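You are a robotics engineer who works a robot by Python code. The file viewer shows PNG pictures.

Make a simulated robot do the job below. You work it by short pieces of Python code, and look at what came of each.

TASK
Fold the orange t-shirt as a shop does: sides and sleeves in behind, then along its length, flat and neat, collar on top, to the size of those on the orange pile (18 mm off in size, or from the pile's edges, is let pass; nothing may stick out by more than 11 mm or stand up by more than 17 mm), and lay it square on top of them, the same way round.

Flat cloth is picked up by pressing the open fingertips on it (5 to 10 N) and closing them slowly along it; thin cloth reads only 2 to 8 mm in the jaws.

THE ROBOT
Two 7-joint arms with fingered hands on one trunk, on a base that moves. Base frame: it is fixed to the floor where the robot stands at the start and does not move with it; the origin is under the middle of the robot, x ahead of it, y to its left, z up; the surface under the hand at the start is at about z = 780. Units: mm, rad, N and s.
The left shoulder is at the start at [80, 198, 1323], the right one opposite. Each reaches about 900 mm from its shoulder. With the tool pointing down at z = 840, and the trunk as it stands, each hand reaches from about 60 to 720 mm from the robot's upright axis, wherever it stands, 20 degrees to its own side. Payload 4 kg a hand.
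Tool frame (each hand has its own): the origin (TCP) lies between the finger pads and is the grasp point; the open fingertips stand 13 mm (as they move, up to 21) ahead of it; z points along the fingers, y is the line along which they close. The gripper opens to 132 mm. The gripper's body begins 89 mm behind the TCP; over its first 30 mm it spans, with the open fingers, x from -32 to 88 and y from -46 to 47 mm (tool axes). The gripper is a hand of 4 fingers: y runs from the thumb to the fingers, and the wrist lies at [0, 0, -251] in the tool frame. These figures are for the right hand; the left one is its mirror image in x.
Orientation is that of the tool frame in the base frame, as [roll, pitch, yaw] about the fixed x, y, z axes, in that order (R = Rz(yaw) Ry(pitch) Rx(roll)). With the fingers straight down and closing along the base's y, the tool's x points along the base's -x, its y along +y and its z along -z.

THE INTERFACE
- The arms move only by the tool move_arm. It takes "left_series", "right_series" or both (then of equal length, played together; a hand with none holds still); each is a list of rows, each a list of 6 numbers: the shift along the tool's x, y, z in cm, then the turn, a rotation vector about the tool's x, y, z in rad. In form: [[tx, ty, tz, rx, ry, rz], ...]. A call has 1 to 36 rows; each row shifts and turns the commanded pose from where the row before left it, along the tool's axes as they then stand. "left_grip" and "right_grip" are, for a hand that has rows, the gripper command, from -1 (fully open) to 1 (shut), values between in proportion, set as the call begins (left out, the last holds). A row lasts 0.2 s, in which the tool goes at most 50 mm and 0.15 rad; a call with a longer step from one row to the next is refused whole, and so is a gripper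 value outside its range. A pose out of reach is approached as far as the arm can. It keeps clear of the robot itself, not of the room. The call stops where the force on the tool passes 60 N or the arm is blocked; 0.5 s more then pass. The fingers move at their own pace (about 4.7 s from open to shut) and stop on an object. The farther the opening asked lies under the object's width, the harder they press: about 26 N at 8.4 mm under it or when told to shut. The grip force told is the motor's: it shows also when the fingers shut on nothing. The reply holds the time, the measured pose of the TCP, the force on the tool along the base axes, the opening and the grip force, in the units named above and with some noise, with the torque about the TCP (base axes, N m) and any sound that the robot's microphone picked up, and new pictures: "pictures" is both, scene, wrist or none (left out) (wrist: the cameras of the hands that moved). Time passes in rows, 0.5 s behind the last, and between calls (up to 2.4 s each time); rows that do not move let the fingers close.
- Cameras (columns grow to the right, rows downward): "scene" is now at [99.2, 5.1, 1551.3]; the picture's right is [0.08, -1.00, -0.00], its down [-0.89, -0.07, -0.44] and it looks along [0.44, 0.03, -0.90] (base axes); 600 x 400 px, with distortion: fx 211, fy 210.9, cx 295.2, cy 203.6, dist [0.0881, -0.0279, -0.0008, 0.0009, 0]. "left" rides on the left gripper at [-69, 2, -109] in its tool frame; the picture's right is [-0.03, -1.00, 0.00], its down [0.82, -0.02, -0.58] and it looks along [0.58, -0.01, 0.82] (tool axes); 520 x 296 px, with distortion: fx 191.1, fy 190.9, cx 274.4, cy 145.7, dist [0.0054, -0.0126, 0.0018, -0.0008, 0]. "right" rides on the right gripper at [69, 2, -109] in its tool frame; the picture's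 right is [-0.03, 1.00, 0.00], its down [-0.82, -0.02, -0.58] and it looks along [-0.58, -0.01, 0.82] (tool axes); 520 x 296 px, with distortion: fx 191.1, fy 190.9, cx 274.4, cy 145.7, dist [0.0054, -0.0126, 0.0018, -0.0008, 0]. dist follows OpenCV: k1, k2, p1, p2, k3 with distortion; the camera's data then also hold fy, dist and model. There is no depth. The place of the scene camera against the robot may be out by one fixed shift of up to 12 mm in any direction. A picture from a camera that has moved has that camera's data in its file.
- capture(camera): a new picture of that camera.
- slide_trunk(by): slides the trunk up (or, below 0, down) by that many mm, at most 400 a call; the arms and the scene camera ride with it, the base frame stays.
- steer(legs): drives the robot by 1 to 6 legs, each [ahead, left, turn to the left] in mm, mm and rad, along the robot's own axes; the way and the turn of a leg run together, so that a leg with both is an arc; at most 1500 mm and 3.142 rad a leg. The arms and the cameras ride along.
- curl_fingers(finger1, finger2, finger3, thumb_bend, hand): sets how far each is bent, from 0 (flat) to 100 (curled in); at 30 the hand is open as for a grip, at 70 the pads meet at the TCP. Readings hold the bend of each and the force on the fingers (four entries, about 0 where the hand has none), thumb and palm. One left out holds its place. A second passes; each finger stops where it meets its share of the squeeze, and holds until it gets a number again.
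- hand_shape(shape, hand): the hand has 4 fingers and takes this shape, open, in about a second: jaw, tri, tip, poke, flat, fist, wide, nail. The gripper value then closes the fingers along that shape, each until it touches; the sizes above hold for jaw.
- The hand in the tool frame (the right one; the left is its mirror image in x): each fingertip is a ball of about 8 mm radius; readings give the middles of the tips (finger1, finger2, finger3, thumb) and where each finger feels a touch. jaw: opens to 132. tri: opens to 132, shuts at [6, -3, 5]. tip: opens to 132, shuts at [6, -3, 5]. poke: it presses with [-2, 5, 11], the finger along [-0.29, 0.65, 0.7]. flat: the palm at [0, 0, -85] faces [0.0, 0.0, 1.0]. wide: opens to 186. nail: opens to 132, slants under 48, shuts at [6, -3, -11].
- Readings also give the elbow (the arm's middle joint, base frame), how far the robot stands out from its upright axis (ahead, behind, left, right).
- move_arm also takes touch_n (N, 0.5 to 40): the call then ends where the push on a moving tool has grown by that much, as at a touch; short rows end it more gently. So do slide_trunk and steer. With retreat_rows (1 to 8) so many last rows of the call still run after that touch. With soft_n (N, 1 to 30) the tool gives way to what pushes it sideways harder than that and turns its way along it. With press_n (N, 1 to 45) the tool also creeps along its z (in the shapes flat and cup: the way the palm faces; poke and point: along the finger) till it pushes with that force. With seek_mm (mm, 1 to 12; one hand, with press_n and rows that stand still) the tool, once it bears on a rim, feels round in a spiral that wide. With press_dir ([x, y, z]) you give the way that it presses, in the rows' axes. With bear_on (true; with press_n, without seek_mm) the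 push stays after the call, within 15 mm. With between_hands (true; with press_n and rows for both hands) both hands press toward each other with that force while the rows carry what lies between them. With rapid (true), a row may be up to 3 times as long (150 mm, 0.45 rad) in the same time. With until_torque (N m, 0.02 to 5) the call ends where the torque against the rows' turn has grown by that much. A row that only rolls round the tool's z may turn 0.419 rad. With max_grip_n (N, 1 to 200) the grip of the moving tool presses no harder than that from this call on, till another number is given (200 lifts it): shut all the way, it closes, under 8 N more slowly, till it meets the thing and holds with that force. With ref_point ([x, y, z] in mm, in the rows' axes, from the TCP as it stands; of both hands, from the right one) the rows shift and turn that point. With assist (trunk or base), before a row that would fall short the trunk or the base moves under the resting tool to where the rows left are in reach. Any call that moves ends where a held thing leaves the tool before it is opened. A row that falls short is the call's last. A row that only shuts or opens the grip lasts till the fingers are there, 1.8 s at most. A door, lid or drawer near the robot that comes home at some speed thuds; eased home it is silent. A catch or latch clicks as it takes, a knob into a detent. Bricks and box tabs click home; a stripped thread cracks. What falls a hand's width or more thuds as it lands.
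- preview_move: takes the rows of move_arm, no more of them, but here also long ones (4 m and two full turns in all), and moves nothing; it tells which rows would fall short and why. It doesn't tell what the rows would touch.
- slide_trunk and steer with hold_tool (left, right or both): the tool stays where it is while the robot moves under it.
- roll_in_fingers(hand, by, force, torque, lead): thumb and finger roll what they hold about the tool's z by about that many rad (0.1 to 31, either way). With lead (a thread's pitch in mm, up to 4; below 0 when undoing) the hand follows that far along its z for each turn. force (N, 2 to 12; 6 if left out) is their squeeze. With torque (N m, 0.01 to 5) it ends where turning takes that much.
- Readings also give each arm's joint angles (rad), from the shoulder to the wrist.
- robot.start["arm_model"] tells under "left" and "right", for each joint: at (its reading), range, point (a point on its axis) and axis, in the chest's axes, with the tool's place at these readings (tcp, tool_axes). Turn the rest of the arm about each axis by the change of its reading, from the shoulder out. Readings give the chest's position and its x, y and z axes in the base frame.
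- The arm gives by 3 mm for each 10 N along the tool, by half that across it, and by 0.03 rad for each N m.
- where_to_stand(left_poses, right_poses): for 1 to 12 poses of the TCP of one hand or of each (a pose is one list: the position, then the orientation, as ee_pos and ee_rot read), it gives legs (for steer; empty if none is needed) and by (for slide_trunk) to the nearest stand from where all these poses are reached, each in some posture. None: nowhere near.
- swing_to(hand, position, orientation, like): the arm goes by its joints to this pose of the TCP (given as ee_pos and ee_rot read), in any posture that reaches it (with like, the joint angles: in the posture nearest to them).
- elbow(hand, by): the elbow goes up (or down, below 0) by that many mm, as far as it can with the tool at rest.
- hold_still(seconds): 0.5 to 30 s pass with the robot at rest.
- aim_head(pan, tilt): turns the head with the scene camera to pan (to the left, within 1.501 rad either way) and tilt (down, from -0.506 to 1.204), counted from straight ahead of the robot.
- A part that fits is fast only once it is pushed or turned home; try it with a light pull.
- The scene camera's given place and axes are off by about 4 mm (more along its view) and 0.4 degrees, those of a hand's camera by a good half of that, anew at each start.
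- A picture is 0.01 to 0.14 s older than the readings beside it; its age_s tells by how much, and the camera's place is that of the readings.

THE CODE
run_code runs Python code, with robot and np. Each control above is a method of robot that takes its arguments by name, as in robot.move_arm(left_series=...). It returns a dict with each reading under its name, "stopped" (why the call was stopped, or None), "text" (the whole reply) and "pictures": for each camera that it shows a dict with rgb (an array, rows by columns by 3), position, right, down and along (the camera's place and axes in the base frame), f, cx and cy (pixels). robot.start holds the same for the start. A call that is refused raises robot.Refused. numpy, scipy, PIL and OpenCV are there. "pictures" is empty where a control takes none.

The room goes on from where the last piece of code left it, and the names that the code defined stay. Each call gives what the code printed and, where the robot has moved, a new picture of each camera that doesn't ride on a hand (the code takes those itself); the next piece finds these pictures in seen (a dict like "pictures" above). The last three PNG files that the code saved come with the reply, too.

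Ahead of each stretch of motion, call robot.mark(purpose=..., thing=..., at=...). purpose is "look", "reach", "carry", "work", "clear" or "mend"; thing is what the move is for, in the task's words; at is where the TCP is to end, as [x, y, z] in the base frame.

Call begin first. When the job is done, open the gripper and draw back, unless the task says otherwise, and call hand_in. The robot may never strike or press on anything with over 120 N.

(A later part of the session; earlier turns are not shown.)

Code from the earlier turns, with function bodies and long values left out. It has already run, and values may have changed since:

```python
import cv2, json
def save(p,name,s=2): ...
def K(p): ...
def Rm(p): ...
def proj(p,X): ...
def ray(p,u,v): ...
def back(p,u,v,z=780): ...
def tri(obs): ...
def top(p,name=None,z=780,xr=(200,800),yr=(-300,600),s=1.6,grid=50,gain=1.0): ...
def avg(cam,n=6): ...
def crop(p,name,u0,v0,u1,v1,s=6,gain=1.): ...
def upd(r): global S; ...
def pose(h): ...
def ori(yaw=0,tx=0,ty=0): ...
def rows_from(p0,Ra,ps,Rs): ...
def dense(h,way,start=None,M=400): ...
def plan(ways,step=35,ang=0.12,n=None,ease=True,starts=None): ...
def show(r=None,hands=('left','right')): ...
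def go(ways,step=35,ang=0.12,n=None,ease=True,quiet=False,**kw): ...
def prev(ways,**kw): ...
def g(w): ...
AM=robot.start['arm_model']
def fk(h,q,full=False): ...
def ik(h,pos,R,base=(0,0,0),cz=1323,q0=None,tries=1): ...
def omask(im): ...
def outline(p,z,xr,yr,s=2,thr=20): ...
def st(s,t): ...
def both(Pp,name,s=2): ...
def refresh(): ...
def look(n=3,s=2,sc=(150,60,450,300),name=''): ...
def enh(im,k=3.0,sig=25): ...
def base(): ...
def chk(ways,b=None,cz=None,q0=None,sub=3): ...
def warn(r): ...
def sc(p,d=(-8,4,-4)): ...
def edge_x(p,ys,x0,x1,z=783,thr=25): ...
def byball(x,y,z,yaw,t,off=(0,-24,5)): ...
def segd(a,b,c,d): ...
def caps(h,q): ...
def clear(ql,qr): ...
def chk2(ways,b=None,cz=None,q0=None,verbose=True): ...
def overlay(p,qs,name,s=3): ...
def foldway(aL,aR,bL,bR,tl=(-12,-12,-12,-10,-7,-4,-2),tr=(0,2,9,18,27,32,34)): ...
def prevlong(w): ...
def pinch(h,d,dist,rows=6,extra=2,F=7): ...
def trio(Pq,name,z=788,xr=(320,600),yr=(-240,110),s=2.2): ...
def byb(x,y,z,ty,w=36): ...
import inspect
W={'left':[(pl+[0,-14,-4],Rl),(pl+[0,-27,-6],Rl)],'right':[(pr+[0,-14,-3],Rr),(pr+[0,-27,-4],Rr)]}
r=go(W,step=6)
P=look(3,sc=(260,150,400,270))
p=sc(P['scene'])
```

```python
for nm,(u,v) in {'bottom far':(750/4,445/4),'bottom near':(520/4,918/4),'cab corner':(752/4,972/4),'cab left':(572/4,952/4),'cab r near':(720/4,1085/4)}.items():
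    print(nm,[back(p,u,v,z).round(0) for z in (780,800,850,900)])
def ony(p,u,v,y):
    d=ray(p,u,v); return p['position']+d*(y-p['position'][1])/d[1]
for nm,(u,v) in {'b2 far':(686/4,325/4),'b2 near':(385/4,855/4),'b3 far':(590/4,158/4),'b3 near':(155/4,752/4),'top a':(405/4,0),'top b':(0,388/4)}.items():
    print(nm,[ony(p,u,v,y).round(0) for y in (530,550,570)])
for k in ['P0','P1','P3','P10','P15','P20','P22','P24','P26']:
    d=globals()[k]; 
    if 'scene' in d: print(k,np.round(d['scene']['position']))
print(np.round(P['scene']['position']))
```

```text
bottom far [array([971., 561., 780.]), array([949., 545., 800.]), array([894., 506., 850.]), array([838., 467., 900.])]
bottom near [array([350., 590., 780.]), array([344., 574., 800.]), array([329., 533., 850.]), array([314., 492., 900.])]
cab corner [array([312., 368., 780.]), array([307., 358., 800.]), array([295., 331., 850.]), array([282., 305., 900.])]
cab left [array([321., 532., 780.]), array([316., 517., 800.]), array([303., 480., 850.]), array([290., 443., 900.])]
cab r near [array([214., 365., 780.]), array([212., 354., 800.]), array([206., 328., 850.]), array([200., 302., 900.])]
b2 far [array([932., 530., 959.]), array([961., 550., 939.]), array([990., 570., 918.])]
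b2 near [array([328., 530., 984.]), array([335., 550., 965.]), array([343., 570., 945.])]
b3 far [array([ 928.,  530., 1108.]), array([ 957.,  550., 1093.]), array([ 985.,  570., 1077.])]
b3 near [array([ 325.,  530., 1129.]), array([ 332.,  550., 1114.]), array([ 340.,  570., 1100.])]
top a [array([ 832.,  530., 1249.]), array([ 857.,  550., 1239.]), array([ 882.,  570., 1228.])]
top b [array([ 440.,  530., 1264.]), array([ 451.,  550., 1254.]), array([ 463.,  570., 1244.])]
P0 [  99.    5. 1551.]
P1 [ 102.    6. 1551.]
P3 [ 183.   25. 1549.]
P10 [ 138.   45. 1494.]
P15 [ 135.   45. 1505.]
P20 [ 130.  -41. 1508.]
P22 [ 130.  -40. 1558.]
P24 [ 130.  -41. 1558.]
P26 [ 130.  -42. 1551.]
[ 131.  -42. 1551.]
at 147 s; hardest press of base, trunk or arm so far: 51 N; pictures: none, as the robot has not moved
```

```python
def solve(h,pos,R,b,cz,q0=None):
    e,q=ik(h,pos,R,base=b,cz=cz,q0=q0)
    return e,q
qs={'left':np.array(AM['left']['at']),'right':np.array(AM['right']['at'])}
def test(L,Rr,b,cz,q0=qs,tag=''):
    el,ql=solve('left',L[0],L[1],b,cz,q0['left']); er,qr=solve('right',Rr[0],Rr[1],b,cz,q0['right'])
    print(tag,round(el,1),round(er,1),clear(ql,qr),ql.round(2),qr.round(2),'uaL',fk('left',ql,True)[2][2].round(),'uaR',fk('right',qr,True)[2][2].round())
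    return {'left':ql,'right':qr}
for b in [(32,-46,0),(32,40,0),(80,50,0),(80,50,0.2)]:
  for xl,xr in [(495,383),(505,380)]:
    for ty in (-12,-30):
        test(((xl,12,800),ori(0,0,ty)),((xr,12,800),ori(0,0,ty)),b,1322,tag=f'{b} {xl} {xr} {ty}')
```

```text
(32, -46, 0) 495 383 -12 0.0 0.0 (-76, 'fb', 'fb') [-0.22 -0.27  0.92  1.03  2.69  2.   -1.99] [-0.85 -0.17  0.82  1.03  2.13  2.34  1.52] uaL [  36.  207. -162.] uaR [  61. -218. -165.]
(32, -46, 0) 495 383 -30 13.1 0.0 (-92, 'fb', 'wr') [-0.06  0.25 -0.21  1.76  2.83  2.22 -2.2 ] [-0.95  0.13  0.63  0.79  1.76  2.6   1.4 ] uaL [ 121.  195. -162.] uaR [  92. -180. -166.]
(32, -46, 0) 505 380 -12 0.0 0.0 (-74, 'fb', 'fb') [-0.22 -0.22  0.9   1.    2.69  1.99 -1.99] [-0.85 -0.17  0.83  1.04  2.13  2.34  1.53] uaL [  43.  206. -164.] uaR [  60. -219. -165.]
(32, -46, 0) 505 380 -30 13.9 0.0 (-90, 'fb', 'wr') [-0.06  0.28 -0.21  1.72  2.83  2.22 -2.2 ] [-0.96  0.12  0.64  0.79  1.76  2.61  1.4 ] uaL [ 126.  195. -161.] uaR [  91. -181. -166.]
(32, 40, 0) 495 383 -12 0.0 0.0 (-57, 'fb', 'fb') [-0.42 -0.14  0.84  0.96  2.71  1.93 -1.76] [-0.68 -0.43  0.94  1.19  2.12  2.32  1.37] uaL [  58.  207. -166.] uaR [  25. -242. -152.]
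(32, 40, 0) 495 383 -30 23.6 0.0 (-87, 'fb', 'fb') [-0.3   0.3  -0.21  1.72  2.83  2.1  -1.91] [-0.83 -0.21  0.85  0.95  1.7   2.6   1.25] uaL [ 127.  183. -160.] uaR [  56. -223. -164.]
(32, 40, 0) 505 380 -12 0.0 0.0 (-53, 'fb', 'fb') [-0.41 -0.09  0.82  0.93  2.71  1.92 -1.77] [-0.69 -0.44  0.94  1.2   2.12  2.32  1.37] uaL [  65.  204. -167.] uaR [  24. -243. -152.]
(32, 40, 0) 505 380 -30 24.4 0.0 (-85, 'fb', 'fb') [-0.3   0.33 -0.21  1.69  2.83  2.09 -1.92] [-0.83 -0.22  0.86  0.96  1.7   2.6   1.25] uaL [ 131.  181. -159.] uaR [  55. -224. -164.]
(80, 50, 0) 495 383 -12 0.0 0.0 (-49, 'fb', 'fb') [-0.5  -0.31  0.92  1.08  2.7   1.94 -1.69] [-0.76 -0.59  0.97  1.33  2.11  2.35  1.42] uaL [  35.  222. -160.] uaR [  11. -262. -139.]
(80, 50, 0) 495 383 -30 21.9 0.0 (-78, 'fb', 'fb') [-0.37  0.18 -0.21  1.88  2.83  2.09 -1.84] [-0.91 -0.38  0.93  1.06  1.65  2.7   1.24] uaL [ 107.  187. -165.] uaR [  41. -246. -156.]
(80, 50, 0) 505 380 -12 0.0 0.0 (-44, 'fb', 'fb') [-0.49 -0.27  0.9   1.05  2.7   1.93 -1.7 ] [-0.76 -0.6   0.97  1.34  2.11  2.35  1.43] uaL [  40.  218. -162.] uaR [  10. -263. -138.]
(80, 50, 0) 505 380 -30 22.2 0.0 (-74, 'fb', 'fb') [-0.36  0.21 -0.21  1.84  2.83  2.09 -1.85] [-0.91 -0.39  0.93  1.07  1.64  2.71  1.24] uaL [ 111.  185. -164.] uaR [  40. -248. -155.]
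(80, 50, 0.2) 495 383 -12 0.0 0.0 (-51, 'fb', 'fb') [-0.68 -0.12  0.83  0.95  2.71  1.91 -1.7 ] [-0.6  -0.74  0.97  1.46  2.12  2.34  1.47] uaL [  63.  210. -167.] uaR [ -14. -262. -124.]
(80, 50, 0.2) 495 383 -30 25.0 0.0 (-83, 'fb', 'fb') [-0.57  0.3  -0.21  1.73  2.83  2.06 -1.84] [-0.76 -0.54  0.97  1.17  1.62  2.76  1.25] uaL [ 121.  171. -160.] uaR [  17. -257. -144.]
(80, 50, 0.2) 505 380 -12 0.0 0.0 (-47, 'fb', 'fb') [-0.67 -0.08  0.81  0.93  2.72  1.9  -1.71] [-0.61 -0.75  0.97  1.47  2.12  2.34  1.48] uaL [  69.  206. -167.] uaR [ -15. -263. -123.]
(80, 50, 0.2) 505 380 -30 25.8 0.0 (-80, 'fb', 'fb') [-0.56  0.33 -0.21  1.69  2.83  2.06 -1.84] [-0.77 -0.54  0.97  1.18  1.61  2.77  1.25] uaL [ 125.  169. -159.] uaR [  17. -258. -144.]
at 147 s; hardest press of base, trunk or arm so far: 51 N; pictures: none, as the robot has not moved
```

```python
for b in [(32,40,0),(50,45,-0.2),(50,45,-0.35),(80,45,-0.35),(80,45,-0.5)]:
  for xl,xr in [(500,380)]:
    for (tl,tr,ll,lr) in [(-12,-12,0,0),(-12,0,0,0),(-12,15,0,0),(-12,15,0,8),(-12,-12,-5,5),(-12,0,-4,12)]:
        el,ql=solve('left',(xl,12,800),ori(0,ll,tl),b,1322,qs['left']); er,qr=solve('right',(xr,12,800),ori(0,lr,tr),b,1322,qs['right'])
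        print(b,(tl,tr,ll,lr),round(el,1),round(er,1),clear(ql,qr),'uaL',fk('left',ql,True)[2][2].round(),'uaR',fk('right',qr,True)[2][2].round())
```

```text
(32, 40, 0) (-12, -12, 0, 0) 0.0 0.0 (-54, 'fb', 'fb') uaL [  62.  205. -167.] uaR [  24. -243. -152.]
(32, 40, 0) (-12, 0, 0, 0) 0.0 0.0 (-6, 'fb', 'fb') uaL [  62.  205. -167.] uaR [   3. -246. -142.]
(32, 40, 0) (-12, 15, 0, 0) 0.0 0.0 (39, 'wr', 'wr') uaL [  62.  205. -167.] uaR [ -20. -236. -130.]
(32, 40, 0) (-12, 15, 0, 8) 0.0 0.0 (53, 'wr', 'wr') uaL [  62.  205. -167.] uaR [ -30. -246. -117.]
(32, 40, 0) (-12, -12, -5, 5) 0.0 0.0 (-39, 'fb', 'fb') uaL [  76.  199. -168.] uaR [  19. -251. -147.]
(32, 40, 0) (-12, 0, -4, 12) 0.0 0.0 (19, 'fb', 'fb') uaL [  73.  200. -168.] uaR [  -7. -265. -127.]
(50, 45, -0.2) (-12, -12, 0, 0) 0.0 0.0 (-51, 'fb', 'fb') uaL [  21.  212. -157.] uaR [  42. -241. -158.]
(50, 45, -0.2) (-12, 0, 0, 0) 0.0 0.0 (-4, 'fb', 'fb') uaL [  21.  212. -157.] uaR [  23. -250. -149.]
(50, 45, -0.2) (-12, 15, 0, 0) 0.0 0.0 (39, 'wr', 'wr') uaL [  21.  212. -157.] uaR [  -0. -248. -139.]
(50, 45, -0.2) (-12, 15, 0, 8) 0.0 0.0 (53, 'wr', 'wr') uaL [  21.  212. -157.] uaR [ -10. -260. -127.]
(50, 45, -0.2) (-12, -12, -5, 5) 0.0 0.0 (-35, 'fb', 'fb') uaL [  33.  208. -161.] uaR [  37. -251. -153.]
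(50, 45, -0.2) (-12, 0, -4, 12) 0.0 0.0 (23, 'fb', 'fb') uaL [  31.  209. -160.] uaR [  13. -271. -135.]
(50, 45, -0.35) (-12, -12, 0, 0) 0.0 0.0 (-53, 'fb', 'fb') uaL [  -1.  204. -147.] uaR [  57. -230. -163.]
(50, 45, -0.35) (-12, 0, 0, 0) 0.0 0.0 (-6, 'fb', 'fb') uaL [  -1.  204. -147.] uaR [  41. -242. -157.]
(50, 45, -0.35) (-12, 15, 0, 0) 0.0 0.0 (39, 'wr', 'wr') uaL [  -1.  204. -147.] uaR [  20. -246. -149.]
(50, 45, -0.35) (-12, 15, 0, 8) 0.0 0.0 (53, 'wr', 'wr') uaL [  -1.  204. -147.] uaR [   9. -260. -139.]
(50, 45, -0.35) (-12, -12, -5, 5) 0.0 0.0 (-38, 'fb', 'fb') uaL [  11.  201. -153.] uaR [  52. -240. -160.]
(50, 45, -0.35) (-12, 0, -4, 12) 0.0 0.0 (20, 'fb', 'fb') uaL [   9.  201. -152.] uaR [  29. -265. -145.]
(80, 45, -0.35) (-12, -12, 0, 0) 0.0 0.0 (-49, 'fb', 'fb') uaL [ -16.  208. -138.] uaR [  50. -244. -158.]
(80, 45, -0.35) (-12, 0, 0, 0) 0.0 0.0 (-2, 'fb', 'fb') uaL [ -16.  208. -138.] uaR [  33. -256. -150.]
(80, 45, -0.35) (-12, 15, 0, 0) 0.0 0.0 (39, 'wr', 'wr') uaL [ -16.  208. -138.] uaR [  10. -259. -140.]
(80, 45, -0.35) (-12, 15, 0, 8) 0.0 0.0 (53, 'wr', 'wr') uaL [ -16.  208. -138.] uaR [   2. -272. -129.]
(80, 45, -0.35) (-12, -12, -5, 5) 0.0 0.0 (-33, 'fb', 'fb') uaL [  -5.  205. -145.] uaR [  47. -255. -154.]
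(80, 45, -0.35) (-12, 0, -4, 12) 0.0 0.0 (25, 'fb', 'fb') uaL [  -8.  205. -143.] uaR [  26. -279. -137.]
(80, 45, -0.5) (-12, -12, 0, 0) 0.0 0.0 (-53, 'fb', 'fb') uaL [ -32.  189. -126.] uaR [  62. -232. -163.]
(80, 45, -0.5) (-12, 0, 0, 0) 0.0 0.0 (-6, 'fb', 'fb') uaL [ -32.  189. -126.] uaR [  48. -246. -157.]
(80, 45, -0.5) (-12, 15, 0, 0) 0.0 0.0 (39, 'wr', 'wr') uaL [ -32.  189. -126.] uaR [  28. -254. -150.]
(80, 45, -0.5) (-12, 15, 0, 8) 0.0 0.0 (53, 'wr', 'wr') uaL [ -32.  189. -126.] uaR [  19. -269. -140.]
(80, 45, -0.5) (-12, -12, -5, 5) 0.0 0.0 (-38, 'fb', 'fb') uaL [ -22.  187. -134.] uaR [  59. -243. -160.]
(80, 45, -0.5) (-12, 0, -4, 12) 0.0 0.0 (20, 'fb', 'fb') uaL [ -24.  187. -132.] uaR [  39. -271. -145.]
at 147 s; hardest press of base, trunk or arm so far: 51 N; pictures: none, as the robot has not moved
```

```python
def mintilt(h,pos,yaw,ty,b,cz,q0):
    for tx in range(-10,60,2):
        e,q=ik(h,pos,ori(yaw,tx,ty),base=b,cz=cz,q0=q0)
        if e<0.5: return tx,q
    return None,q
qL=np.array([-0.0,0.3,0.6,0.8,2.7,2.0,-0.6]); qR=np.array([-0.5,0.3,0.6,0.8,2.3,2.2,2.4])
for b in [(100,45,0.35),(130,45,0.35),(130,45,0.5),(130,45,0.65),(160,45,0.5)]:
    for cz in (1320,1220,1140):
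        tl,ql=mintilt('left',(830,455,852),90,4,b,cz,qL); tr,qr=mintilt('right',(830,340,852),90,8,b,cz,qR)
        print(b,cz,tl,tr,clear(ql,qr),ql.round(2),qr.round(2),'elb z',(fk('left',ql,True)[2][3][2]+cz).round(),(fk('right',qr,True)[2][3][2]+cz).round())
```

```text
(100, 45, 0.35) 1320 54 None (32, 'fb', 'fb') [-0.01  1.26 -0.33  0.06  1.35 -0.26  1.7 ] [-0.49  1.03 -0.21  0.33  1.77  0.7   1.49] elb z 1196.0 1146.0
(100, 45, 0.35) 1220 None 30 (11, 'wr', 'wr') [-0.11  0.75 -0.21  1.22  2.83  0.93 -0.36] [-0.39  1.15  0.02  0.34  2.53  1.22  0.48] elb z 973.0 1121.0
(100, 45, 0.35) 1140 26 24 (25, 'fb', 'fb') [-0.06  1.28  0.02  0.39  2.79  1.45 -0.71] [-0.36  1.34 -0.03  0.32  2.55  1.46  0.32] elb z 1080.0 1095.0
(130, 45, 0.35) 1320 None 36 (9, 'wr', 'wr') [-0.1   0.44  0.67  0.06  2.83  0.14  0.07] [-0.45  1.05 -0.08  0.32  2.42  0.92  0.81] elb z 1125.0 1171.0
(130, 45, 0.35) 1220 20 20 (23, 'fb', 'fb') [-0.06  1.35 -0.2   0.33  2.8   1.33 -0.67] [-0.38  1.25 -0.07  0.33  2.62  1.38  0.37] elb z 1149.0 1138.0
(130, 45, 0.35) 1140 18 16 (25, 'fb', 'fb') [-0.07  1.32 -0.    0.36  2.68  1.63 -0.77] [-0.36  1.39 -0.07  0.32  2.59  1.6   0.24] elb z 1092.0 1105.0
(130, 45, 0.5) 1320 54 20 (47, 'wr', 'wr') [-0.16  1.21 -0.27  0.06  1.28 -0.26  1.77] [-0.22  1.04 -0.01  0.35  2.67  1.21  0.44] elb z 1192.0 1179.0
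(130, 45, 0.5) 1220 None 10 (32, 'wr', 'wr') [-0.26  0.76 -0.21  1.21  2.83  0.92 -0.36] [-0.18  1.21  0.02  0.33  2.67  1.59  0.2 ] elb z 974.0 1137.0
(130, 45, 0.5) 1140 26 6 (37, 'wr', 'wr') [-0.21  1.33 -0.04  0.37  2.8   1.42 -0.7 ] [-0.16  1.44 -0.12  0.32  2.64  1.78  0.11] elb z 1088.0 1113.0
(130, 45, 0.65) 1320 None 8 (47, 'hd', 'hd') [-0.32  1.04 -0.21  0.33  0.98 -0.29  2.11] [-0.    1.2  -0.19  0.33  2.79  1.36  0.26] elb z 1149.0 1202.0
(130, 45, 0.65) 1220 None 0 (35, 'hd', 'hd') [-0.42  0.89 -0.21  0.96  2.83  0.76 -0.26] [ 0.03  1.36 -0.17  0.33  2.73  1.72  0.08] elb z 1007.0 1155.0
(130, 45, 0.65) 1140 None -2 (39, 'hd', 'hd') [-0.4   0.92 -0.21  1.18  2.83  1.08 -0.45] [ 0.04  1.36  0.02  0.29  2.63  1.97 -0.03] elb z 935.0 1108.0
(160, 45, 0.5) 1320 None 12 (35, 'hd', 'hd') [-0.25  0.46  0.64  0.06  2.83  0.13  0.08] [-0.22  1.02  0.02  0.36  2.72  1.37  0.34] elb z 1126.0 1180.0
(160, 45, 0.5) 1220 22 2 (37, 'wr', 'wr') [-0.21  1.17  0.01  0.39  2.79  1.39 -0.7 ] [-0.17  1.32 -0.12  0.33  2.72  1.69  0.15] elb z 1122.0 1151.0
(160, 45, 0.5) 1140 18 0 (35, 'wr', 'wr') [-0.21  1.39 -0.08  0.35  2.69  1.59 -0.76] [-0.16  1.33  0.05  0.29  2.62  1.94  0.04] elb z 1101.0 1105.0
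at 147 s; hardest press of base, trunk or arm so far: 51 N; pictures: none, as the robot has not moved
```

```python
pl,Rl=pose('left'); pr,Rr=pose('right')
W={'left':[((398,-236,872),ori(175,0,-19)),((420,-100,915),ori(125,0,-14)),((470,60,920),ori(55,0,-12)),((500,140,890),ori(0,0,-12))],
   'right':[((506,-246,858),ori(178,0,17)),((485,-235,900),ori(140,0,10)),((425,-150,910),ori(65,0,0)),((386,-10,885),ori(0,0,-8))]}
q=chk2(W); r=prev(W,step=40,ang=0.14)
print('---')
W2={'left':[((500,140,890),ori(0,0,-12)),((500,140,890),ori(0,0,-12)),((500,60,860),ori(0,0,-12)),((500,12,800),ori(0,0,-12)),((500,0,800),ori(0,0,-12))],
    'right':[((386,12,800),ori(0,0,-12)),((386,0,800),ori(0,0,-12)),((386,5,805),ori(0,0,8)),((386,5,805),ori(0,0,14)),((386,5,805),ori(0,0,14))]}
q2=chk2(W2,q0=q)
```

```text
0 {'left': np.float64(0.0), 'right': np.float64(0.0)} (20, 'wr', 'fb') [-0.81 -0.13  0.85  1.16  2.71  1.99  1.69] [ 0.18 -0.19  0.85  1.19  2.51  2.44 -2.57] uaL [  64.  213. -166.] uaR [  48. -192. -165.]
1 {'left': np.float64(0.0), 'right': np.float64(0.0)} (90, 'hd', 'hd') [-0.55 -0.5   1.3   1.14  2.54  2.26  0.41] [ 0.09 -0.3   0.97  1.32  2.2   2.69 -2.02] uaL [  10.  240. -147.] uaR [  30. -193. -160.]
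2 {'left': np.float64(0.0), 'right': np.float64(0.0)} (145, 'wr', 'wr') [-0.1  -0.65  1.61  0.88  2.54  2.27 -1.27] [-0.3  -0.49  1.05  1.49  1.87  2.83 -0.54] uaL [ -22.  208. -133.] uaR [   4. -220. -148.]
3 {'left': np.float64(0.0), 'right': np.float64(0.0)} (51, 'fb', 'fb') [ 0.11 -0.51  1.59  0.63  2.61  2.15 -2.39] [-0.78 -0.26  0.94  1.28  1.76  2.83  1.03] uaL [  -3.  188. -146.] uaR [  48. -228. -162.]
33 rows
every row is in reach
left fingertips at the last pose, as now bent (base frame): [[519.0, 165.0, 879.0], [483.0, 165.0, 879.0], [483.0, 114.0, 890.0], [520.0, 114.0, 890.0]]
right fingertips at the last pose, as now bent (base frame): [[368.0, 16.0, 876.0], [404.0, 16.0, 876.0], [404.0, -36.0, 883.0], [368.0, -36.0, 883.0]]
---
0 {'left': np.float64(0.0), 'right': np.float64(0.0)} (31, 'fb', 'fb') [ 0.11 -0.51  1.59  0.63  2.61  2.15 -2.39] [-0.85 -0.05  0.58  1.22  2.05  2.44  1.44] uaL [  -3.  188. -146.] uaR [  73. -204. -167.]
1 {'left': np.float64(0.0), 'right': np.float64(0.0)} (42, 'fb', 'fb') [ 0.11 -0.51  1.59  0.63  2.61  2.15 -2.39] [-0.83 -0.09  0.59  1.25  2.05  2.45  1.41] uaL [  -3.  188. -146.] uaR [  69. -208. -167.]
2 {'left': np.float64(0.0), 'right': np.float64(0.0)} (54, 'fb', 'fb') [-0.09 -0.48  1.48  0.67  2.68  2.02 -2.13] [-0.67 -0.23  0.53  1.53  2.49  2.17  1.5 ] uaL [   2.  205. -149.] uaR [  49. -222. -163.]
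3 {'left': np.float64(0.0), 'right': np.float64(0.0)} (35, 'wr', 'wr') [-0.21 -0.37  1.27  0.64  2.78  1.81 -1.93] [-0.6  -0.27  0.5   1.59  2.64  2.08  1.5 ] uaL [  20.  211. -156.] uaR [  42. -223. -162.]
4 {'left': np.float64(0.0), 'right': np.float64(0.0)} (29, 'fb', 'fb') [-0.24 -0.36  1.26  0.63  2.78  1.8  -1.9 ] [-0.6  -0.27  0.5   1.59  2.64  2.08  1.5 ] uaL [  22.  212. -157.] uaR [  42. -223. -162.]
at 147 s; hardest press of base, trunk or arm so far: 51 N; pictures: scene
```

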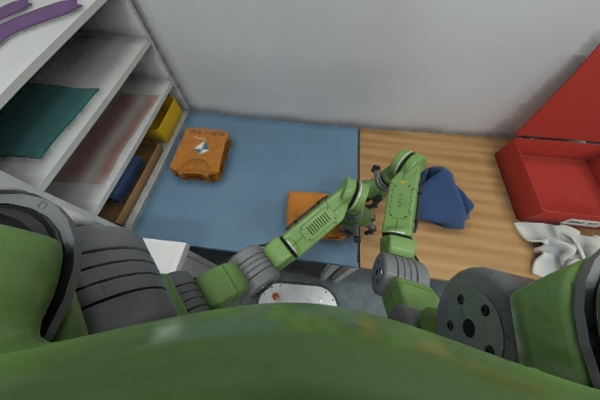

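```python
W={'left':[((398,-236,868),ori(175,0,-19)),((425,-110,900),ori(125,0,-14)),((490,30,900),ori(55,0,-12)),((545,95,875),ori(0,0,-12))],
   'right':[((506,-246,855),ori(178,0,17)),((485,-235,885),ori(140,0,10)),((425,-160,885),ori(65,0,3)),((386,-40,868),ori(0,0,-2))]}
q=chk2(W); r=prev(W,step=40,ang=0.14)
print('---')
W2={'left':[((545,95,875),ori(0,0,-12))]*2,
    'right':[((386,12,800),ori(0,0,-12)),((386,0,800),ori(0,0,-12))]}
q2=chk2(W2,q0=q)
W2={'left':[((560,110,875),ori(0,0,-12))]*2,
    'right':[((386,12,800),ori(0,0,-12)),((386,12,800),ori(0,0,-8))]}
q2=chk2(W2,q0=q)
print('base 40'); W2={'left':[((520,140,875),ori(0,0,-12))]*2,
    'right':[((386,12,800),ori(0,0,-12)),((386,12,800),ori(0,0,-8))]}
q2=chk2(W2,q0=q,b=(32,40,0))
```

```text
0 {'left': np.float64(0.0), 'right': np.float64(0.0)} (21, 'wr', 'fb') [-0.81 -0.13  0.84  1.15  2.72  1.98  1.69] [ 0.18 -0.19  0.84  1.2   2.52  2.42 -2.56] uaL [  64.  213. -166.] uaR [  49. -192. -165.]
1 {'left': np.float64(0.0), 'right': np.float64(0.0)} (79, 'hd', 'hd') [-0.56 -0.44  1.22  1.14  2.57  2.22  0.45] [ 0.09 -0.28  0.9   1.35  2.25  2.62 -1.97] uaL [  19.  236. -152.] uaR [  34. -194. -161.]
2 {'left': np.float64(0.0), 'right': np.float64(0.0)} (136, 'wr', 'wr') [-0.17 -0.49  1.44  0.86  2.57  2.22 -1.17] [-0.23 -0.36  0.74  1.69  1.93  2.83 -0.58] uaL [   1.  211. -148.] uaR [  22. -211. -157.]
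3 {'left': np.float64(0.0), 'right': np.float64(0.0)} (77, 'fb', 'fb') [-0.   -0.25  1.36  0.59  2.64  2.09 -2.25] [-0.66 -0.22  0.59  1.66  1.84  2.83  0.95] uaL [  38.  198. -163.] uaR [  51. -220. -164.]
33 rows
every row is in reach
left fingertips at the last pose, as now bent (base frame): [[564.0, 119.0, 864.0], [528.0, 120.0, 864.0], [528.0, 69.0, 875.0], [565.0, 69.0, 875.0]]
right fingertips at the last pose, as now bent (base frame): [[368.0, -13.0, 862.0], [404.0, -13.0, 862.0], [404.0, -65.0, 864.0], [368.0, -65.0, 864.0]]
---
0 {'left': np.float64(0.0), 'right': np.float64(0.0)} (-4, 'fb', 'fb') [-0.   -0.25  1.36  0.59  2.64  2.09 -2.25] [-0.85  0.07  0.32  1.41  1.98  2.54  1.35] uaL [  38.  198. -163.] uaR [  87. -189. -167.]
1 {'left': np.float64(0.0), 'right': np.float64(0.0)} (7, 'fb', 'fb') [-0.   -0.25  1.36  0.59  2.64  2.09 -2.25] [-0.83  0.03  0.33  1.43  1.97  2.55  1.32] uaL [  38.  198. -163.] uaR [  83. -193. -168.]
0 {'left': np.float64(0.0), 'right': np.float64(0.0)} (3, 'fa', 'fb') [ 0.03 -0.16  1.31  0.54  2.64  2.08 -2.28] [-0.85  0.07  0.32  1.41  1.98  2.54  1.35] uaL [  52.  197. -166.] uaR [  87. -189. -167.]
1 {'left': np.float64(0.0), 'right': np.float64(0.0)} (17, 'fa', 'fb') [ 0.03 -0.16  1.31  0.54  2.64  2.08 -2.28] [-0.82  0.04  0.3   1.48  2.07  2.48  1.38] uaL [  52.  197. -166.] uaR [  84. -193. -168.]
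base 40
0 {'left': np.float64(0.0), 'right': np.float64(0.0)} (49, 'fb', 'fb') [-0.11 -0.36  1.4   0.68  2.64  2.09 -2.14] [-0.68 -0.15  0.39  1.59  1.93  2.57  1.16] uaL [  21.  204. -157.] uaR [  59. -213. -166.]
1 {'left': np.float64(0.0), 'right': np.float64(0.0)} (64, 'fb', 'fb') [-0.11 -0.36  1.4   0.68  2.64  2.09 -2.14] [-0.64 -0.17  0.36  1.66  2.03  2.51  1.18] uaL [  21.  204. -157.] uaR [  56. -214. -165.]
at 147 s; hardest press of base, trunk or arm so far: 51 N; pictures: scene
```

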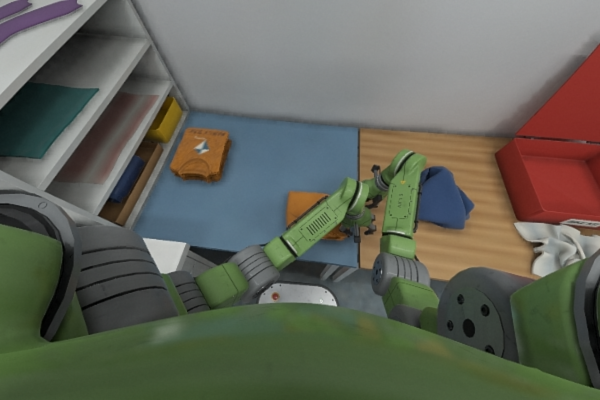

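```python
W={'left':[((398,-236,868),ori(175,0,-19)),((420,-125,900),ori(125,0,-14)),((475,-5,900),ori(55,0,-12)),((520,54,878),ori(0,0,-12))],
   'right':[((506,-246,855),ori(178,0,17)),((485,-240,885),ori(140,0,10)),((425,-185,885),ori(65,0,3)),((386,-90,870),ori(0,0,-2))]}
q=chk2(W); r=prev(W,step=40,ang=0.145); assert 'every row is in reach' in r['text']
robot.mark(purpose='reach',thing='fold edge of the orange t-shirt',at=[386,-4,870])
r=go(W,step=40,ang=0.145,left_grip=g(40),right_grip=g(40)); warn(r)
PA=look(3,sc=(260,150,400,270))
```

```text
0 {'left': np.float64(0.0), 'right': np.float64(0.0)} (21, 'wr', 'fb') [-0.81 -0.13  0.84  1.15  2.72  1.98  1.69] [ 0.18 -0.19  0.84  1.2   2.52  2.42 -2.56] uaL [  64.  213. -166.] uaR [  49. -192. -165.]
1 {'left': np.float64(0.0), 'right': np.float64(0.0)} (72, 'hd', 'hd') [-0.6  -0.42  1.2   1.13  2.56  2.21  0.49] [ 0.1  -0.28  0.9   1.34  2.25  2.62 -1.99] uaL [  23.  236. -153.] uaR [  34. -193. -161.]
2 {'left': np.float64(0.0), 'right': np.float64(0.0)} (123, 'wr', 'wr') [-0.27 -0.51  1.43  0.91  2.57  2.2  -1.07] [-0.15 -0.38  0.76  1.69  1.93  2.83 -0.66] uaL [  -0.  220. -146.] uaR [  17. -207. -156.]
3 {'left': np.float64(0.0), 'right': np.float64(0.0)} (97, 'fb', 'fb') [-0.1  -0.37  1.41  0.68  2.64  2.1  -2.15] [-0.54 -0.34  0.66  1.71  1.84  2.83  0.82] uaL [  19.  204. -157.] uaR [  31. -226. -158.]
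32 rows
every row is in reach
left fingertips at the last pose, as now bent (base frame): [[539.0, 79.0, 867.0], [503.0, 79.0, 867.0], [503.0, 28.0, 878.0], [540.0, 28.0, 878.0]]
right fingertips at the last pose, as now bent (base frame): [[368.0, -64.0, 864.0], [404.0, -64.0, 864.0], [404.0, -116.0, 866.0], [368.0, -116.0, 866.0]]
left [520.4  55.  877.2] z [-0.   -0.21 -0.98] y [ 0.    0.98 -0.21] F [-0.5, 0.4, 0.7] w 39.1 gf 0.2 ff [0.1, 0.0, 0.0, 0.0, 0.0, 0.1] q [-0.1  -0.34  1.31  0.77  2.63  2.13 -2.16] elb [214.0, 141.0, 1106.0]
right [385.9 -89.4 869.3] z [-0.01 -0.04 -1.  ] y [-0.    1.   -0.04] F [-2.0, 1.1, 0.7] w 39.5 gf 0.0 ff [0.0, 0.0, 0.1, 0.0, 0.0, 0.0] q [-0.54 -0.28  0.55  1.77  1.79  2.88  0.77] elb [138.0, -226.0, 1016.0]
t 153.6 chest [32.1, -44.9, 1329.6] base [29.3, -43.5, -0.005]
at 154 s; hardest press of base, trunk or arm so far: 51 N; pictures: scene, h.png, c.png
```

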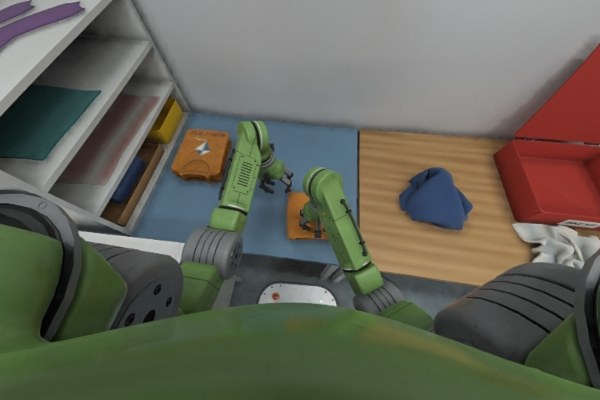

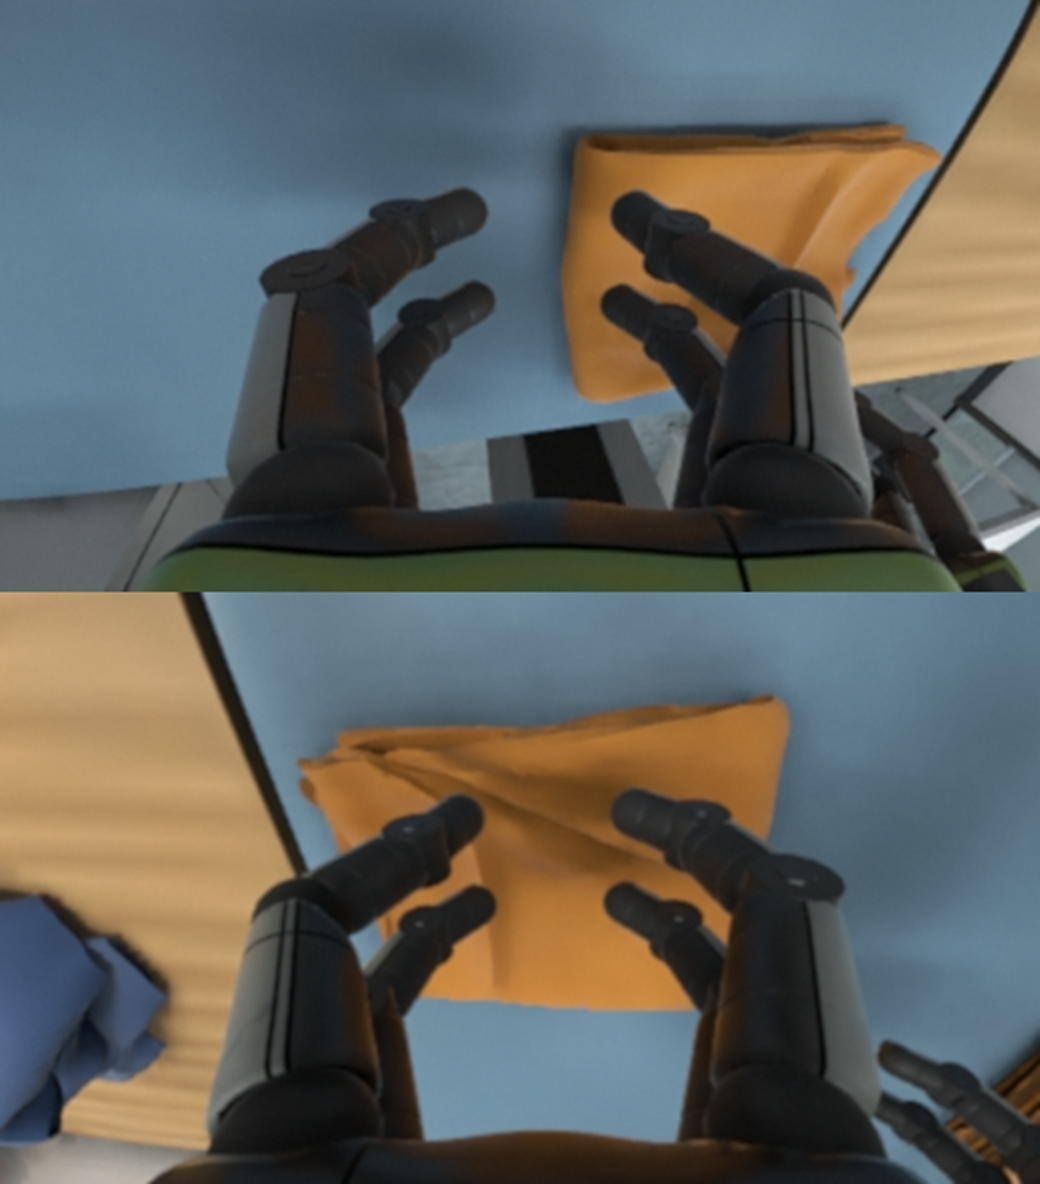

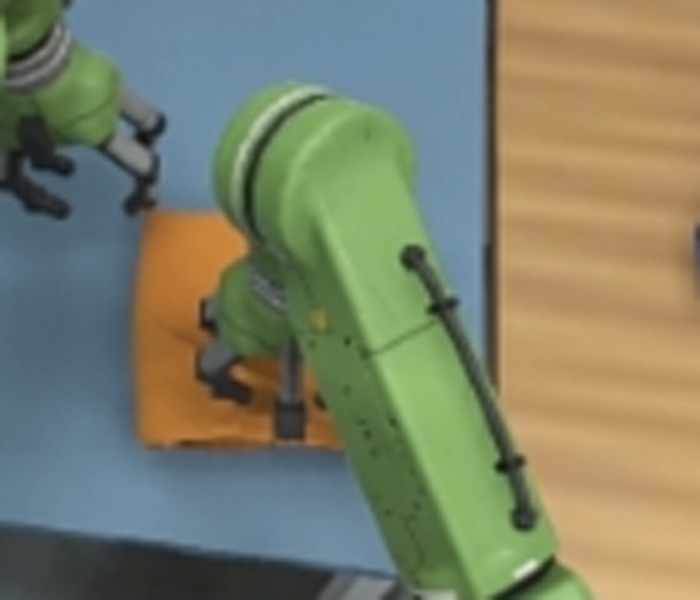

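```python
robot.mark(purpose='reach',thing='fold edge of the orange t-shirt',at=[386,-4,870])
r=upd(robot.steer(legs=[[0,86,0]])); show(r); warn(r)
PB=look(3,sc=(260,150,440,290))
trio(PB,'a.png',z=795,xr=(320,600),yr=(-260,80))
```

```text
left [521.2 142.1 877.1] z [-0.   -0.22 -0.98] y [ 0.    0.98 -0.22] F [1.1, 1.1, -0.7] w 39.1 gf 0.0 ff [0.1, 0.0, 0.1, 0.1, 0.0, 0.1] q [-0.1  -0.34  1.31  0.77  2.63  2.13 -2.16] elb [214.0, 227.0, 1106.0]
right [386.7  -1.6 869.6] z [-0.01 -0.04 -1.  ] y [-0.    1.   -0.04] F [0.8, 1.4, -0.1] w 39.5 gf 0.1 ff [0.1, 0.1, 0.0, 0.1, 0.0, 0.0] q [-0.54 -0.28  0.55  1.77  1.79  2.88  0.77] elb [138.0, -140.0, 1016.0]
t 155.3 chest [32.7, 43.7, 1329.6] base [28.4, 39.4, -0.004]
at 155 s; hardest press of base, trunk or arm so far: 51 N; pictures: scene, h.png, c.png, a.png
```

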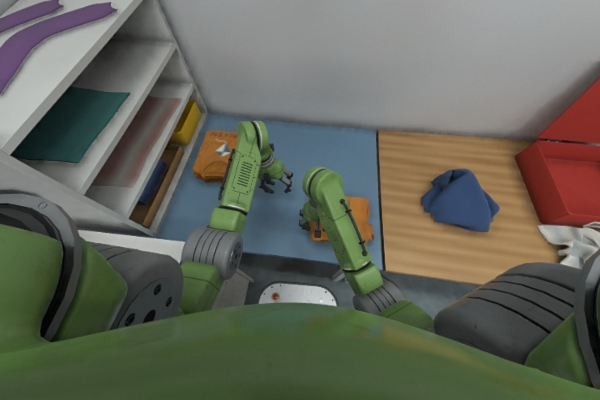

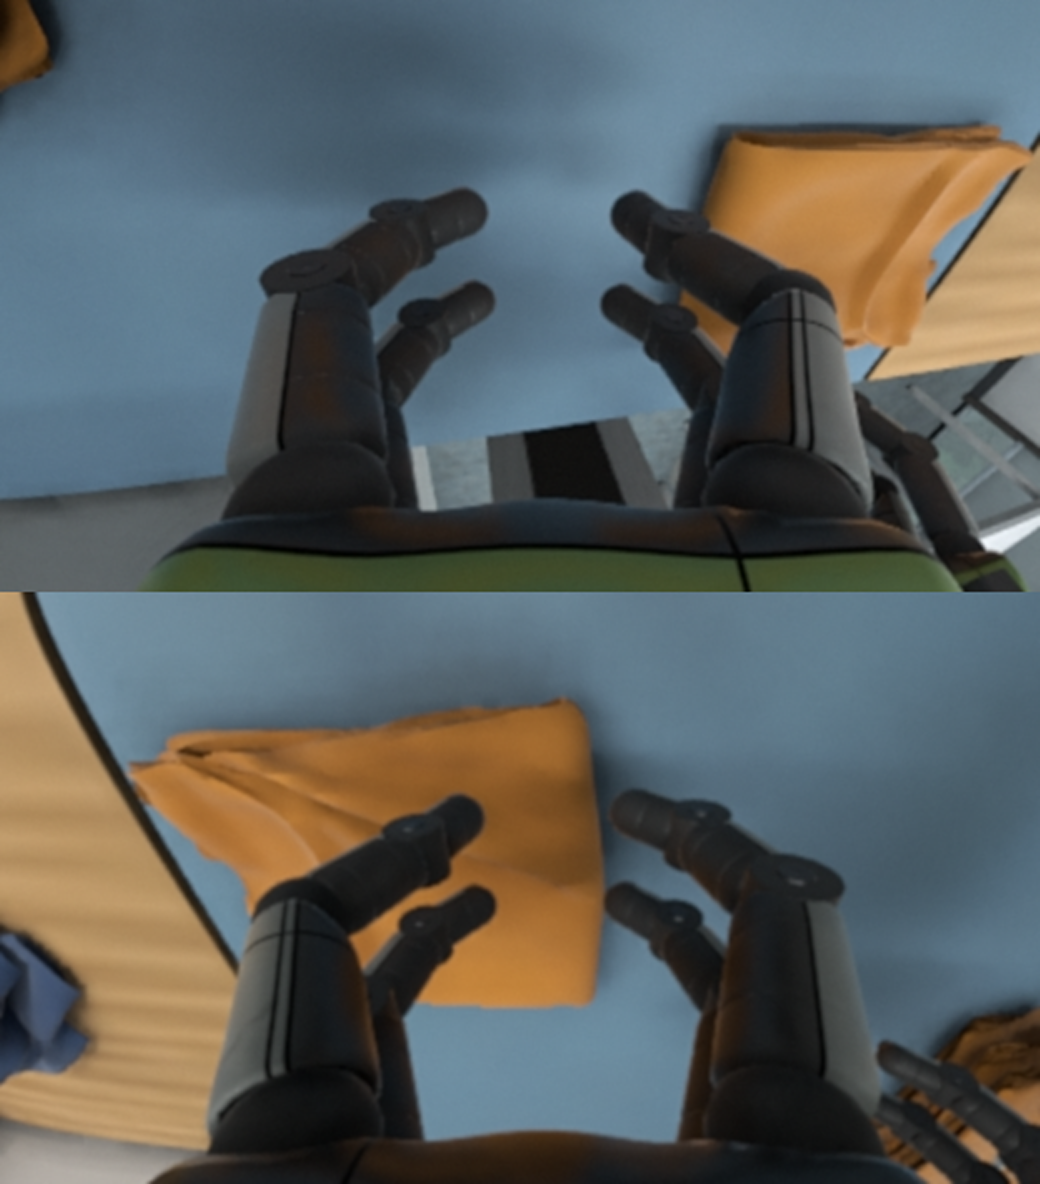

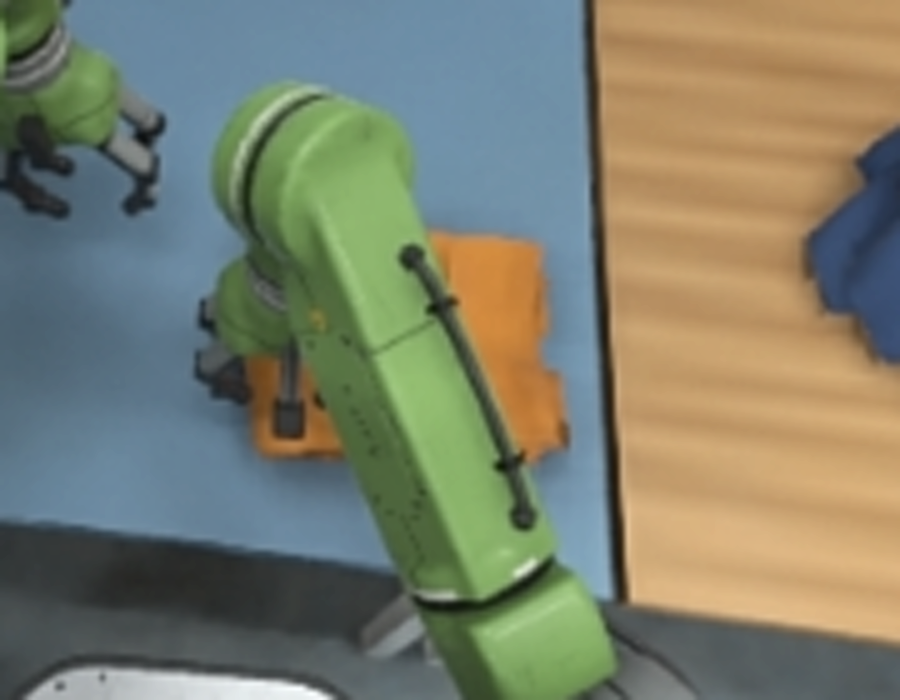

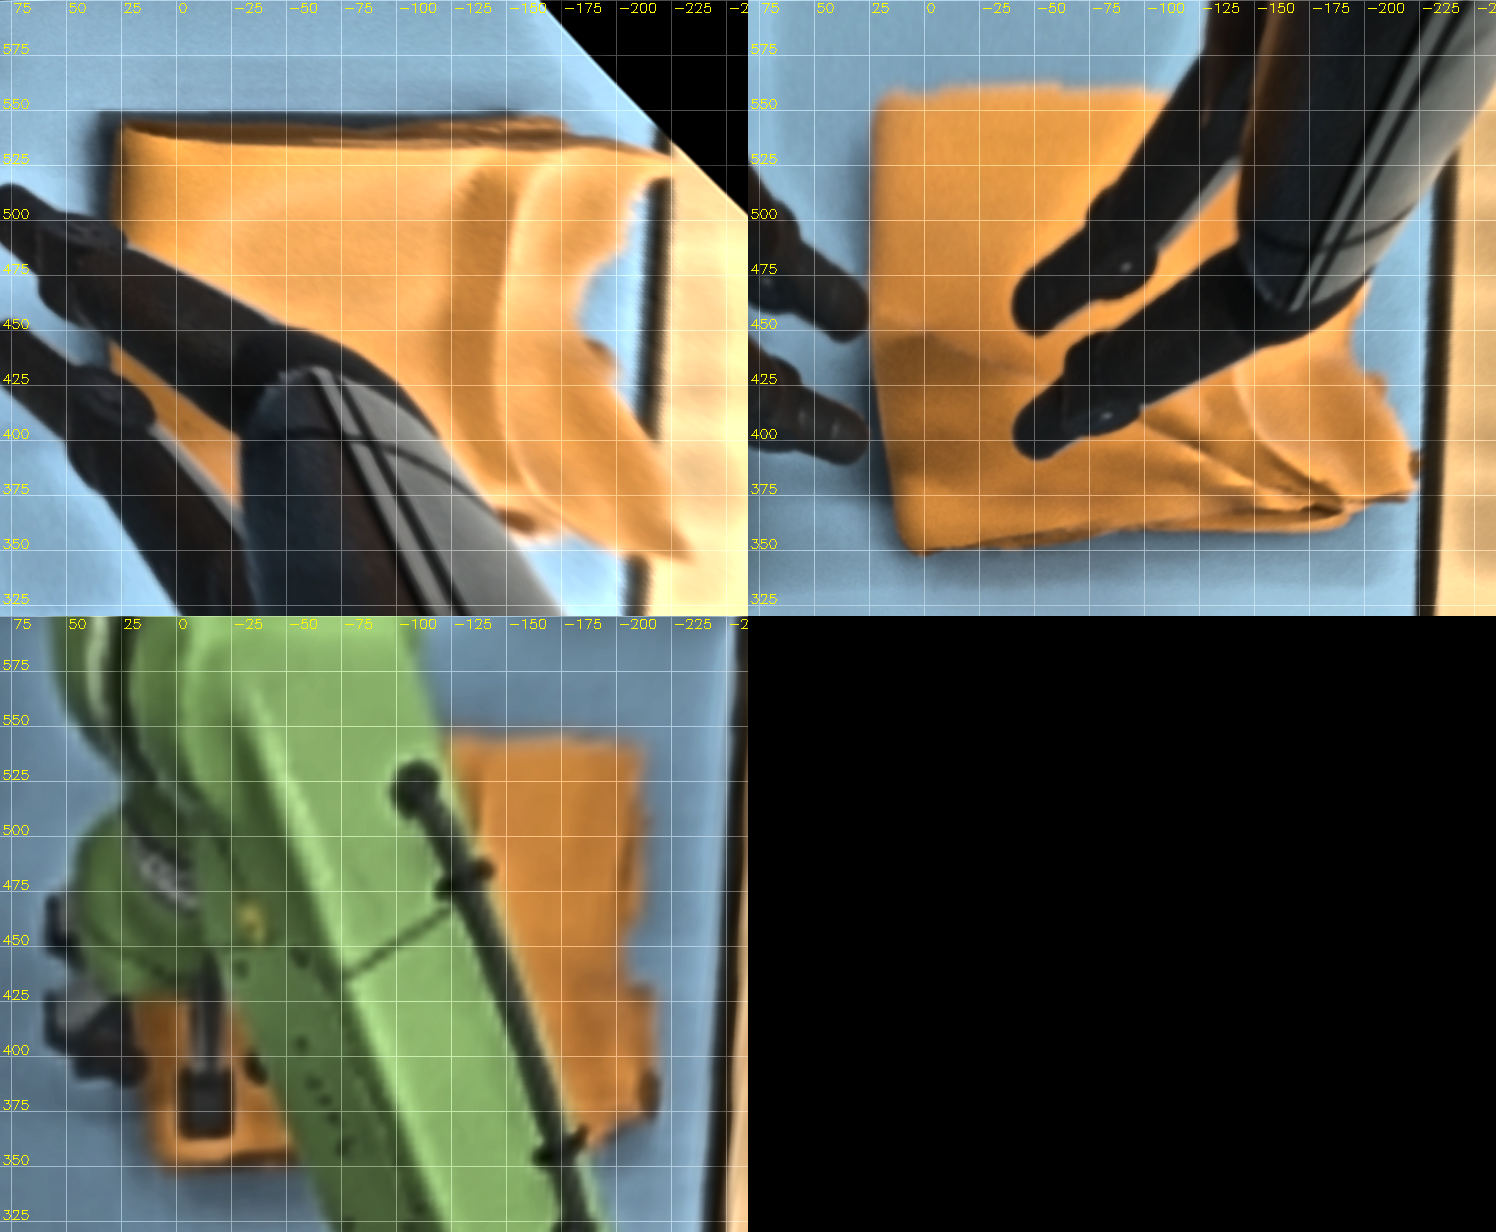

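```python
def omask(p):
    a=p['rgb'].astype(float); return (a[...,0]-a[...,2])
def edge_y(p,x,z,y0=70,y1=-30):
    ys=np.arange(y0,y1,-0.25); uv=proj(p,np.c_[np.full(len(ys),x),ys,np.full(len(ys),z)]).astype(np.float32)
    v=cv2.remap(omask(p).astype(np.float32),uv[:,0][None],uv[:,1][None],cv2.INTER_LINEAR)[0]
    i=np.argmax(v>15); return ys[i] if v[i]>15 else None
for x in (368,386,404,440,482,500,518,535):
    print(x)
    for nm,pp in [('RA',PA['right']),('RB',PB['right']),('LA',PA['left']),('LB',PB['left'])]:
        print('   ',nm,np.round(pp['position']),[edge_y(pp,x,z) for z in (781,790,800,810)])
crop(PA['left'],'a.png',270,50,480,210,6,1.4)
crop(PB['right'],'b.png',50,40,320,220,5,1.4)
```

```text
368
    RA [318. -84. 978.] [np.float64(22.75), np.float64(18.0), np.float64(13.0), np.float64(7.5)]
    RB [319.   4. 978.] [np.float64(14.25), np.float64(14.0), np.float64(13.75), np.float64(13.5)]
    LA [590.  80. 983.] [np.float64(13.25), np.float64(14.5), np.float64(15.25), np.float64(13.25)]
    LB [591. 167. 983.] [np.float64(-26.0), np.float64(-26.5), None, None]
386
    RA [318. -84. 978.] [np.float64(24.25), np.float64(20.0), np.float64(15.0), np.float64(10.25)]
    RB [319.   4. 978.] [np.float64(16.75), np.float64(16.5), np.float64(16.5), np.float64(16.25)]
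    LA [590.  80. 983.] [np.float64(16.0), np.float64(17.25), np.float64(19.0), np.float64(20.25)]
    LB [591. 167. 983.] [np.float64(-9.25), np.float64(-9.75), np.float64(-10.75), None]
404
    RA [318. -84. 978.] [np.float64(27.25), np.float64(22.75), np.float64(17.75), np.float64(12.25)]
    RB [319.   4. 978.] [np.float64(19.5), np.float64(19.5), np.float64(19.5), np.float64(19.5)]
    LA [590.  80. 983.] [np.float64(18.5), np.float64(19.75), np.float64(21.75), np.float64(23.25)]
    LB [591. 167. 983.] [np.float64(2.0), np.float64(6.0), np.float64(6.0), np.float64(5.5)]
440
    RA [318. -84. 978.] [np.float64(-21.75), np.float64(-11.25), np.float64(-6.25), np.float64(-3.25)]
    RB [319.   4. 978.] [np.float64(24.75), np.float64(24.5), np.float64(24.0), np.float64(24.25)]
    LA [590.  80. 983.] [np.float64(23.75), np.float64(25.5), np.float64(27.25), np.float64(29.0)]
    LB [591. 167. 983.] [None, np.float64(25.0), np.float64(33.75), np.float64(35.0)]
482
    RA [318. -84. 978.] [np.float64(29.0), np.float64(24.75), np.float64(23.25), np.float64(19.25)]
    RB [319.   4. 978.] [np.float64(27.75), np.float64(26.0), np.float64(24.5), np.float64(23.25)]
    LA [590.  80. 983.] [np.float64(23.0), np.float64(26.25), np.float64(29.5), np.float64(32.75)]
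    LB [591. 167. 983.] [np.float64(11.5), np.float64(11.5), np.float64(8.75), np.float64(6.0)]
500
    RA [318. -84. 978.] [np.float64(35.0), np.float64(31.25), np.float64(26.25), np.float64(22.5)]
    RB [319.   4. 978.] [np.float64(26.75), np.float64(25.5), np.float64(24.25), np.float64(22.75)]
    LA [590.  80. 983.] [np.float64(21.75), np.float64(24.75), np.float64(27.75), np.float64(31.0)]
    LB [591. 167. 983.] [np.float64(19.75), np.float64(26.75), np.float64(32.25), np.float64(35.25)]
518
    RA [318. -84. 978.] [np.float64(38.25), np.float64(34.25), np.float64(31.0), np.float64(26.5)]
    RB [319.   4. 978.] [np.float64(26.5), np.float64(25.25), np.float64(23.5), np.float64(22.25)]
    LA [590.  80. 983.] [np.float64(20.75), np.float64(23.5), np.float64(26.5), np.float64(29.75)]
    LB [591. 167. 983.] [np.float64(18.75), np.float64(25.75), np.float64(33.5), np.float64(40.75)]
535
    RA [318. -84. 978.] [np.float64(41.75), np.float64(38.75), np.float64(33.25), np.float64(32.0)]
    RB [319.   4. 978.] [np.float64(26.0), np.float64(24.5), np.float64(23.25), np.float64(19.0)]
    LA [590.  80. 983.] [np.float64(20.5), np.float64(23.25), np.float64(26.5), np.float64(29.25)]
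    LB [591. 167. 983.] [np.float64(17.0), np.float64(24.0), np.float64(31.75), np.float64(39.25)]
at 155 s; hardest press of base, trunk or arm so far: 51 N; pictures: a.png, b.png
```

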